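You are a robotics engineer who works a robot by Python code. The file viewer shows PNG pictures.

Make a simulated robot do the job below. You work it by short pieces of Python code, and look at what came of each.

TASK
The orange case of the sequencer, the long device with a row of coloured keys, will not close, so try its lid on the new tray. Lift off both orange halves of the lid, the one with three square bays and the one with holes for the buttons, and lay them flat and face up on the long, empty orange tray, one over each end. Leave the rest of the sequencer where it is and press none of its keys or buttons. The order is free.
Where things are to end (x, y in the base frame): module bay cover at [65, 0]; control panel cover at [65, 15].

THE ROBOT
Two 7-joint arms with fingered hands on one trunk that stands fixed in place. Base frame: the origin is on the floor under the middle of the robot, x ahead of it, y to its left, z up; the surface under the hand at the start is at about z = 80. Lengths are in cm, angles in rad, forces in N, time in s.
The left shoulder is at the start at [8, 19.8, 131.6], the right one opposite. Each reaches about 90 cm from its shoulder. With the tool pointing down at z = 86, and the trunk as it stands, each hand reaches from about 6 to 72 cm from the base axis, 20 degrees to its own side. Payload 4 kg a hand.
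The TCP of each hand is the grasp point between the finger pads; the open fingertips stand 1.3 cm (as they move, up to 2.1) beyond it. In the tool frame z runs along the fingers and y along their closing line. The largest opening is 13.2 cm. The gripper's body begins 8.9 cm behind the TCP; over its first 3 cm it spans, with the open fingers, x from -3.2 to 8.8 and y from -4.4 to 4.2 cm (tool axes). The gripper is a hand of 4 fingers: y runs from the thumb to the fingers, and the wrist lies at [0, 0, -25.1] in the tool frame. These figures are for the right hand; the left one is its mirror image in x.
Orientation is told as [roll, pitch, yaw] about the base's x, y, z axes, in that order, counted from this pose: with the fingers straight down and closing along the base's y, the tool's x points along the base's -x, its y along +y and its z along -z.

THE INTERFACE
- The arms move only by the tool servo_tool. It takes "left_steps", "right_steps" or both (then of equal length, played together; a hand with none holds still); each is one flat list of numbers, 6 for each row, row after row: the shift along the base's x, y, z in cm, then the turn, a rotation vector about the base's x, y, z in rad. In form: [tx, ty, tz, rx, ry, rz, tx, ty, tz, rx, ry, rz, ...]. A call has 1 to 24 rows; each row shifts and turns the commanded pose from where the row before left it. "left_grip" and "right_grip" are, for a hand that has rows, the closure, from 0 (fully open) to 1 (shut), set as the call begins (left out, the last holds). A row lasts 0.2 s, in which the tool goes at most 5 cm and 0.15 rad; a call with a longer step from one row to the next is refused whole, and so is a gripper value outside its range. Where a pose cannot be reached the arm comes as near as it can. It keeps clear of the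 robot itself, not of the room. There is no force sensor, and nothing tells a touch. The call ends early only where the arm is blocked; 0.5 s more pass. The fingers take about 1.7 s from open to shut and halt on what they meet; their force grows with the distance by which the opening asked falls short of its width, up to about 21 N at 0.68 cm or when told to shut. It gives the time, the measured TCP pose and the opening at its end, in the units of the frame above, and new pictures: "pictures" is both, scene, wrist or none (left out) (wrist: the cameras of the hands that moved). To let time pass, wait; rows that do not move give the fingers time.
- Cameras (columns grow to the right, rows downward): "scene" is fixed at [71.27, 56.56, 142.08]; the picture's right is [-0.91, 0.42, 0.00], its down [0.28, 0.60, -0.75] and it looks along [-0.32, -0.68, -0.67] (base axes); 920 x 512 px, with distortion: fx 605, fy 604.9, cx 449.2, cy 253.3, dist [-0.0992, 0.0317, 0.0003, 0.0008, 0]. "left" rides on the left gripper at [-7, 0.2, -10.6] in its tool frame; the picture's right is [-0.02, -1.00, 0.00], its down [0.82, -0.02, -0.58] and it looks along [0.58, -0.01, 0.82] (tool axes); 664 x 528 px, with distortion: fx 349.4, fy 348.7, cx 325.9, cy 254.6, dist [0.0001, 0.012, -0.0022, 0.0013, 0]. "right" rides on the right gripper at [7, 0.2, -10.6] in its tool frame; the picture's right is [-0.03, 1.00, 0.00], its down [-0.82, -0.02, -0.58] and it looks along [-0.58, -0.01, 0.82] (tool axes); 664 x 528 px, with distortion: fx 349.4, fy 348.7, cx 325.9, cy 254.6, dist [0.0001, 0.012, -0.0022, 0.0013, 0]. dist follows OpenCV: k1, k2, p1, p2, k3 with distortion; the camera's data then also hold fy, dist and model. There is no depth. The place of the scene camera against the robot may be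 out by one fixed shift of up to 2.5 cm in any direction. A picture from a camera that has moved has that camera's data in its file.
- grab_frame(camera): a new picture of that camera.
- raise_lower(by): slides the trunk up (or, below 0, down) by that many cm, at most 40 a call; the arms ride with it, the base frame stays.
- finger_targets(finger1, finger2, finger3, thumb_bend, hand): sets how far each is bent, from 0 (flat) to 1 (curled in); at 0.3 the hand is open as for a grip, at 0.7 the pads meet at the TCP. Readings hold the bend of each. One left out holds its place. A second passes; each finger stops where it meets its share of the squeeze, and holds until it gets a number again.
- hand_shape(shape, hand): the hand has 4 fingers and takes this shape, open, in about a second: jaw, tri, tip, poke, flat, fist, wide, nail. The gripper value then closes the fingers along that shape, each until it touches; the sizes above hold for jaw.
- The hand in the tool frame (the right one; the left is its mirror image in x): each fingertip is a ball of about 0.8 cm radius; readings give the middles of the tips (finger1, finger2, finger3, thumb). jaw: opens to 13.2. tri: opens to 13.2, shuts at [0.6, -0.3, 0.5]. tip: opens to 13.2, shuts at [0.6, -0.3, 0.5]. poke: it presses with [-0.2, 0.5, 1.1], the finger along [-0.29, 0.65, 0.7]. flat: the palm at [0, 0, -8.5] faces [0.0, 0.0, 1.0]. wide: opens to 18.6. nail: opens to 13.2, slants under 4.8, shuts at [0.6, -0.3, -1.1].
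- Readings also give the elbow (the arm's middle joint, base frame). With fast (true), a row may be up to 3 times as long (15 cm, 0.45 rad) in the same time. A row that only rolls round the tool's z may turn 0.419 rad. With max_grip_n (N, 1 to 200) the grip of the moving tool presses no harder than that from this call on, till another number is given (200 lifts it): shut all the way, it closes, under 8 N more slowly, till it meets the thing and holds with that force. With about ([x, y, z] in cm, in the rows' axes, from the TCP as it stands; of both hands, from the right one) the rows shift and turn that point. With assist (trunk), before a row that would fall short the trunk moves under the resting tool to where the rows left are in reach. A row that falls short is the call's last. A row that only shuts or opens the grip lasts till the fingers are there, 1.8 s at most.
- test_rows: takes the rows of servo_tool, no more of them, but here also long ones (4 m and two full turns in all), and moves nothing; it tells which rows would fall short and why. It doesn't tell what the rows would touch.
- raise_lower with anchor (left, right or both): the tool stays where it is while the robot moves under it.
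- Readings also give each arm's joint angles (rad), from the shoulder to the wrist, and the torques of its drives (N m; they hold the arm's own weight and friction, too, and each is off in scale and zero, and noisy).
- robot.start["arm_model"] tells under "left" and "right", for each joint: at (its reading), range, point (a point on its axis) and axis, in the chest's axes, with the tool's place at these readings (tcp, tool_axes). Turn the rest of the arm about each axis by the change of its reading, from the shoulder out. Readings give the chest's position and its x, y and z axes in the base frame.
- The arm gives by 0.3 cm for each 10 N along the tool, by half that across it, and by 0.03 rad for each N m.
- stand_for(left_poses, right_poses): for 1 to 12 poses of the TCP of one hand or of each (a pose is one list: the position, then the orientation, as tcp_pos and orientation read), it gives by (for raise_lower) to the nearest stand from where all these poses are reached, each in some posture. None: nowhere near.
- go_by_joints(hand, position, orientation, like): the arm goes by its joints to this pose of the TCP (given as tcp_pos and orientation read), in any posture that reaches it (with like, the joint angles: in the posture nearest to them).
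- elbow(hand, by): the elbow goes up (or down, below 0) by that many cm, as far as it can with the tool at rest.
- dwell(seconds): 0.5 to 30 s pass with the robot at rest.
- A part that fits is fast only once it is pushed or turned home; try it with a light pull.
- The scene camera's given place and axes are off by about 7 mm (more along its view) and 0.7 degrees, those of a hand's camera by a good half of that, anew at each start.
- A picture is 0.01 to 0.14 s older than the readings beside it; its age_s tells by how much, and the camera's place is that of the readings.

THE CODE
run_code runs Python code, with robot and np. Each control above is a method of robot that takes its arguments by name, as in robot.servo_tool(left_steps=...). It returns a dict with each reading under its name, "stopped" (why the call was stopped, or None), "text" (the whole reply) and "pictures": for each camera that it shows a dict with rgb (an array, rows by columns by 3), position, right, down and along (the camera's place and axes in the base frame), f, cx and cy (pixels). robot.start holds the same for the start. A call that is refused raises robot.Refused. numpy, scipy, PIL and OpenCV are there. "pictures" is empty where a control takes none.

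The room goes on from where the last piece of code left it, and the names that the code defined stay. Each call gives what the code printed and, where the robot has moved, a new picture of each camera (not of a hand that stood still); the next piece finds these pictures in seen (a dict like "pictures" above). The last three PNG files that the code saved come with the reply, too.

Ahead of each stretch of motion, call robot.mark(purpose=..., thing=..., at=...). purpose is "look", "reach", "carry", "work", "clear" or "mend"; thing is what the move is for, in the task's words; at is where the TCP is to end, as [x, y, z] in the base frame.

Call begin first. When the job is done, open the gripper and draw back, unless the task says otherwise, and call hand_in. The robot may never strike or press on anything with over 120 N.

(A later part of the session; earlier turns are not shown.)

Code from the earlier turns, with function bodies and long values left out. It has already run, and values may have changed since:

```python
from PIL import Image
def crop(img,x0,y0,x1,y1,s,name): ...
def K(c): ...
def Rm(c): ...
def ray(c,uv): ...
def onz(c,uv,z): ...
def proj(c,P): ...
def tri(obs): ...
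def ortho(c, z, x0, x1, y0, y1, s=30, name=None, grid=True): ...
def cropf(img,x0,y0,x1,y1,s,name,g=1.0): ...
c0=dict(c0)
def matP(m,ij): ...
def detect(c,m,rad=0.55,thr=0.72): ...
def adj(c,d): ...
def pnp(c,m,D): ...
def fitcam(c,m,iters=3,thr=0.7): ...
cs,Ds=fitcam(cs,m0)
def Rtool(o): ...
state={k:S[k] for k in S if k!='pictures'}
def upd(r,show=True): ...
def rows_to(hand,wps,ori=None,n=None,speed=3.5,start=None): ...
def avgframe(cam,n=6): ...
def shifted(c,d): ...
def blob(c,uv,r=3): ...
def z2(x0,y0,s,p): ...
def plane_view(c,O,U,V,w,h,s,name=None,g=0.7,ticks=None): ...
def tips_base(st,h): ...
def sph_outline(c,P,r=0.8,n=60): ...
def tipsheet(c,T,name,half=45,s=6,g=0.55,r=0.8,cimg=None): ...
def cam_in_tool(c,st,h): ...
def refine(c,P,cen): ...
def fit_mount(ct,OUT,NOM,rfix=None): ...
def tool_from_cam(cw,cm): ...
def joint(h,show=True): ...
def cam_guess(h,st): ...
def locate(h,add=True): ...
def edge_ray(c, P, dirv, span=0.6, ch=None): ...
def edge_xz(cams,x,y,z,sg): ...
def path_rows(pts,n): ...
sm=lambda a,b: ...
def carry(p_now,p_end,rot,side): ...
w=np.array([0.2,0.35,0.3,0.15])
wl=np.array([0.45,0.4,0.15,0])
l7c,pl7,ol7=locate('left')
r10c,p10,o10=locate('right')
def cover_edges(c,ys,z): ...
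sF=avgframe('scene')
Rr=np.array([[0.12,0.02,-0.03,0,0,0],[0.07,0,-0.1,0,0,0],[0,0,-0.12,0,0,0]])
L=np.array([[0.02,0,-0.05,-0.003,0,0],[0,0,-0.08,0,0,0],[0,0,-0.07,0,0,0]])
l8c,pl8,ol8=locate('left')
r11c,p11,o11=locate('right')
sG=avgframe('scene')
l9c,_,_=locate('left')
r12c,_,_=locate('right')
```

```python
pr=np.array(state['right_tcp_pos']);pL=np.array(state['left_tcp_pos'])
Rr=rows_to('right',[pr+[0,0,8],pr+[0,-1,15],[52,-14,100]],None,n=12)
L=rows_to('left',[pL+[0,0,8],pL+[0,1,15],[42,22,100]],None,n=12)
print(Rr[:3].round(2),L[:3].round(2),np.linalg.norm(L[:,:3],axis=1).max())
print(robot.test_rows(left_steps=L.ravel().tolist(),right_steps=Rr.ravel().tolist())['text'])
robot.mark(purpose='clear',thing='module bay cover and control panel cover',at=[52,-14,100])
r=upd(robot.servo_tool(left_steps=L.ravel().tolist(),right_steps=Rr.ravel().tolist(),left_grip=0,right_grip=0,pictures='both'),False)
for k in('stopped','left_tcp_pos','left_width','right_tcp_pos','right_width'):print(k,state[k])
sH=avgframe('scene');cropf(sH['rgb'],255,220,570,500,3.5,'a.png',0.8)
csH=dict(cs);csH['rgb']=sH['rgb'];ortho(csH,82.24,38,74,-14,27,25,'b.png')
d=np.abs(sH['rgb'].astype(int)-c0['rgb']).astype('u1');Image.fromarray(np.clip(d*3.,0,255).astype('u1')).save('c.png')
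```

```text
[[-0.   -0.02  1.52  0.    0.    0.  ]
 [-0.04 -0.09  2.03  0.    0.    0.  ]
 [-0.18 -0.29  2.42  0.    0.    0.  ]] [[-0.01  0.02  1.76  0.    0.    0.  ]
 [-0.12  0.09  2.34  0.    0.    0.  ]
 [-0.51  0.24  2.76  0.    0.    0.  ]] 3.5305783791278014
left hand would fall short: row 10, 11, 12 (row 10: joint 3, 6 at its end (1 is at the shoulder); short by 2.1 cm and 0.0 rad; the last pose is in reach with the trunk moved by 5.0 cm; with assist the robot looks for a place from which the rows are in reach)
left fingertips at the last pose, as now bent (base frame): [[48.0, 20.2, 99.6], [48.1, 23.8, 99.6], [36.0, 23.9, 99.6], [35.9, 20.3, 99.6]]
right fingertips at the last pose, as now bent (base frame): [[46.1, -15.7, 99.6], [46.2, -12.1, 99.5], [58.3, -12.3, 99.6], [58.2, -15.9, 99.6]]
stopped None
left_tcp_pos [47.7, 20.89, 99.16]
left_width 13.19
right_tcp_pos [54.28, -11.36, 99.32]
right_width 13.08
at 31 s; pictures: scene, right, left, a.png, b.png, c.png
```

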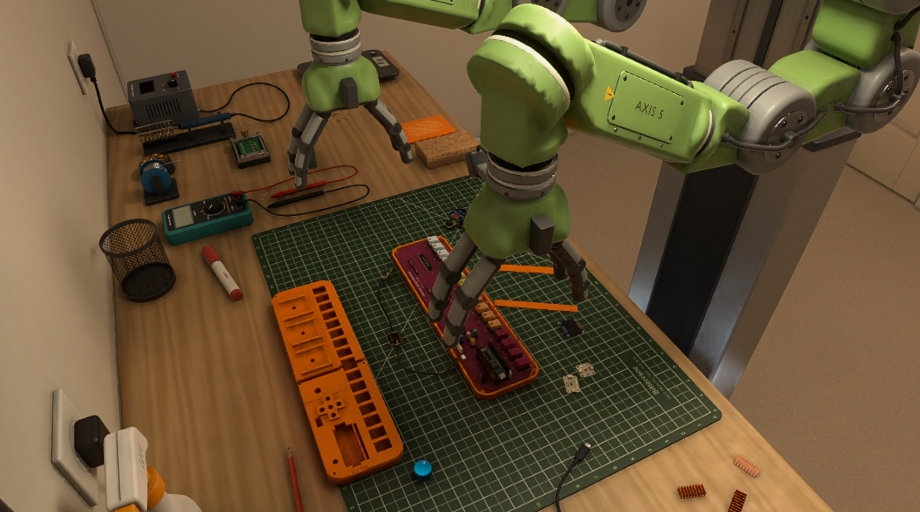

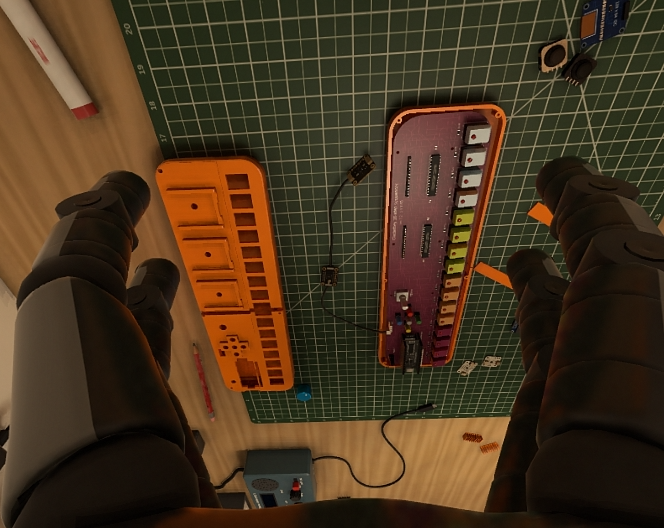

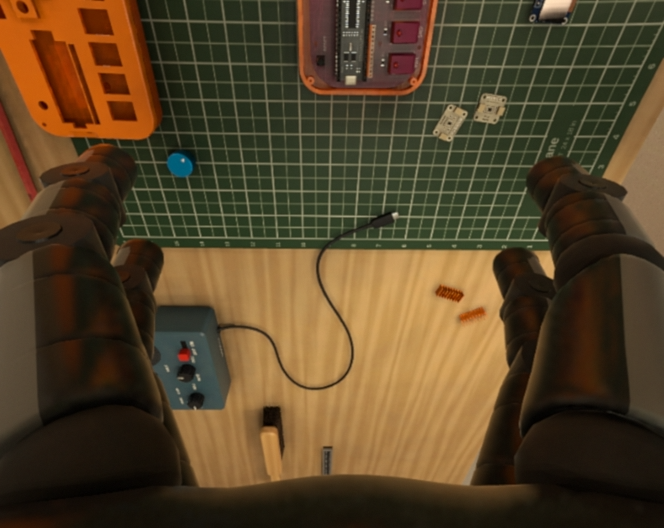

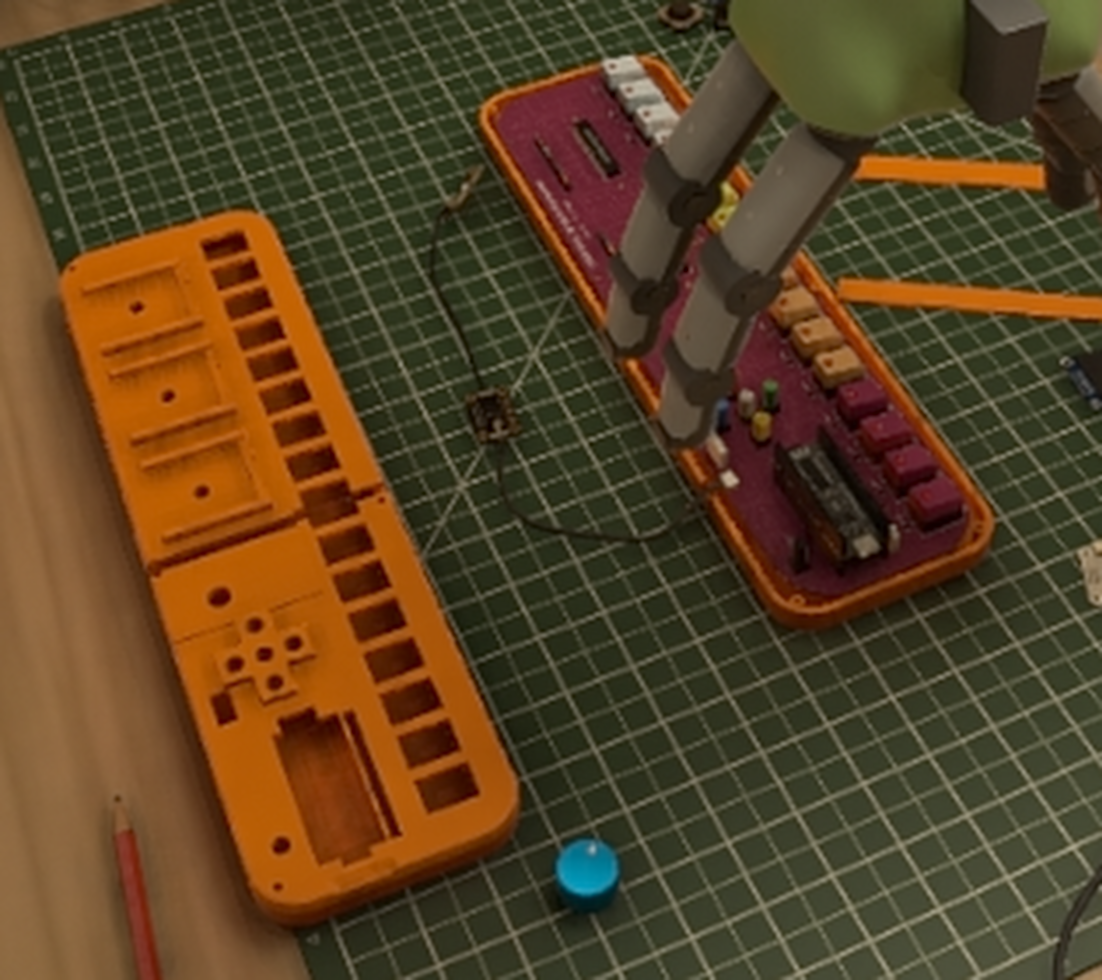

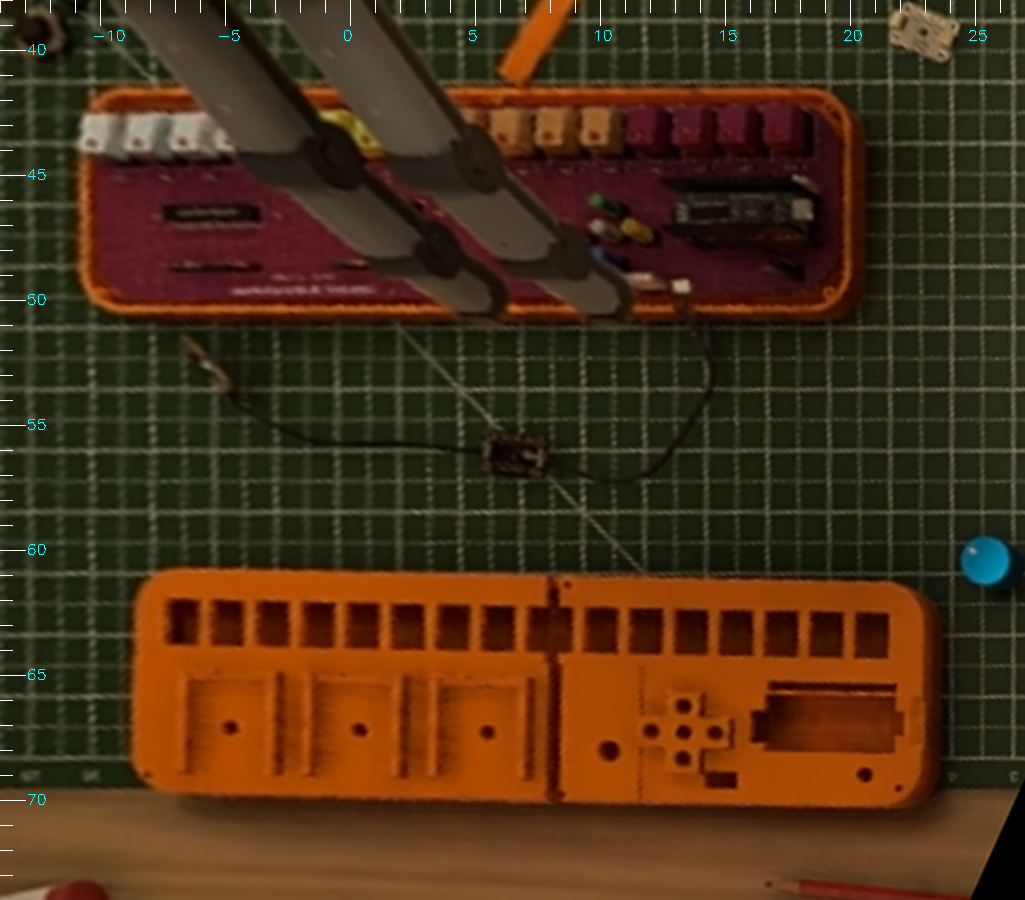

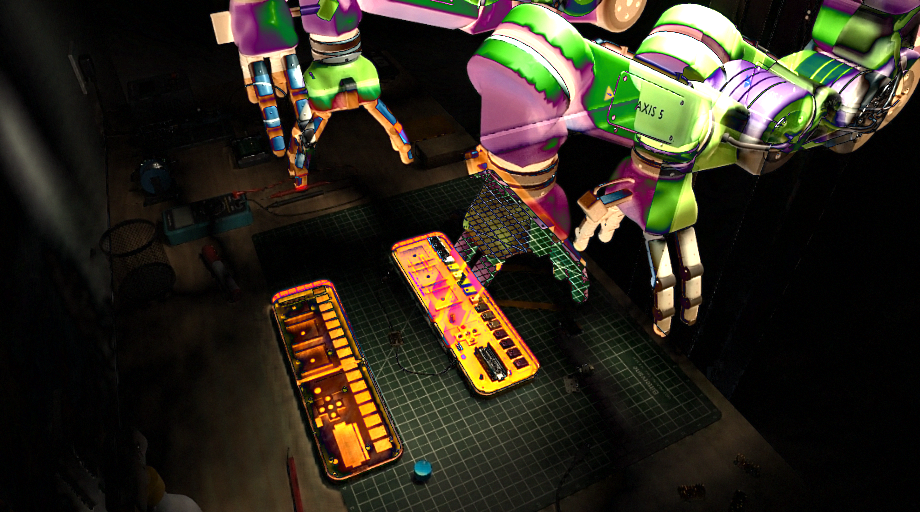

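Request:
hand_in()

```text
Handed in.
```

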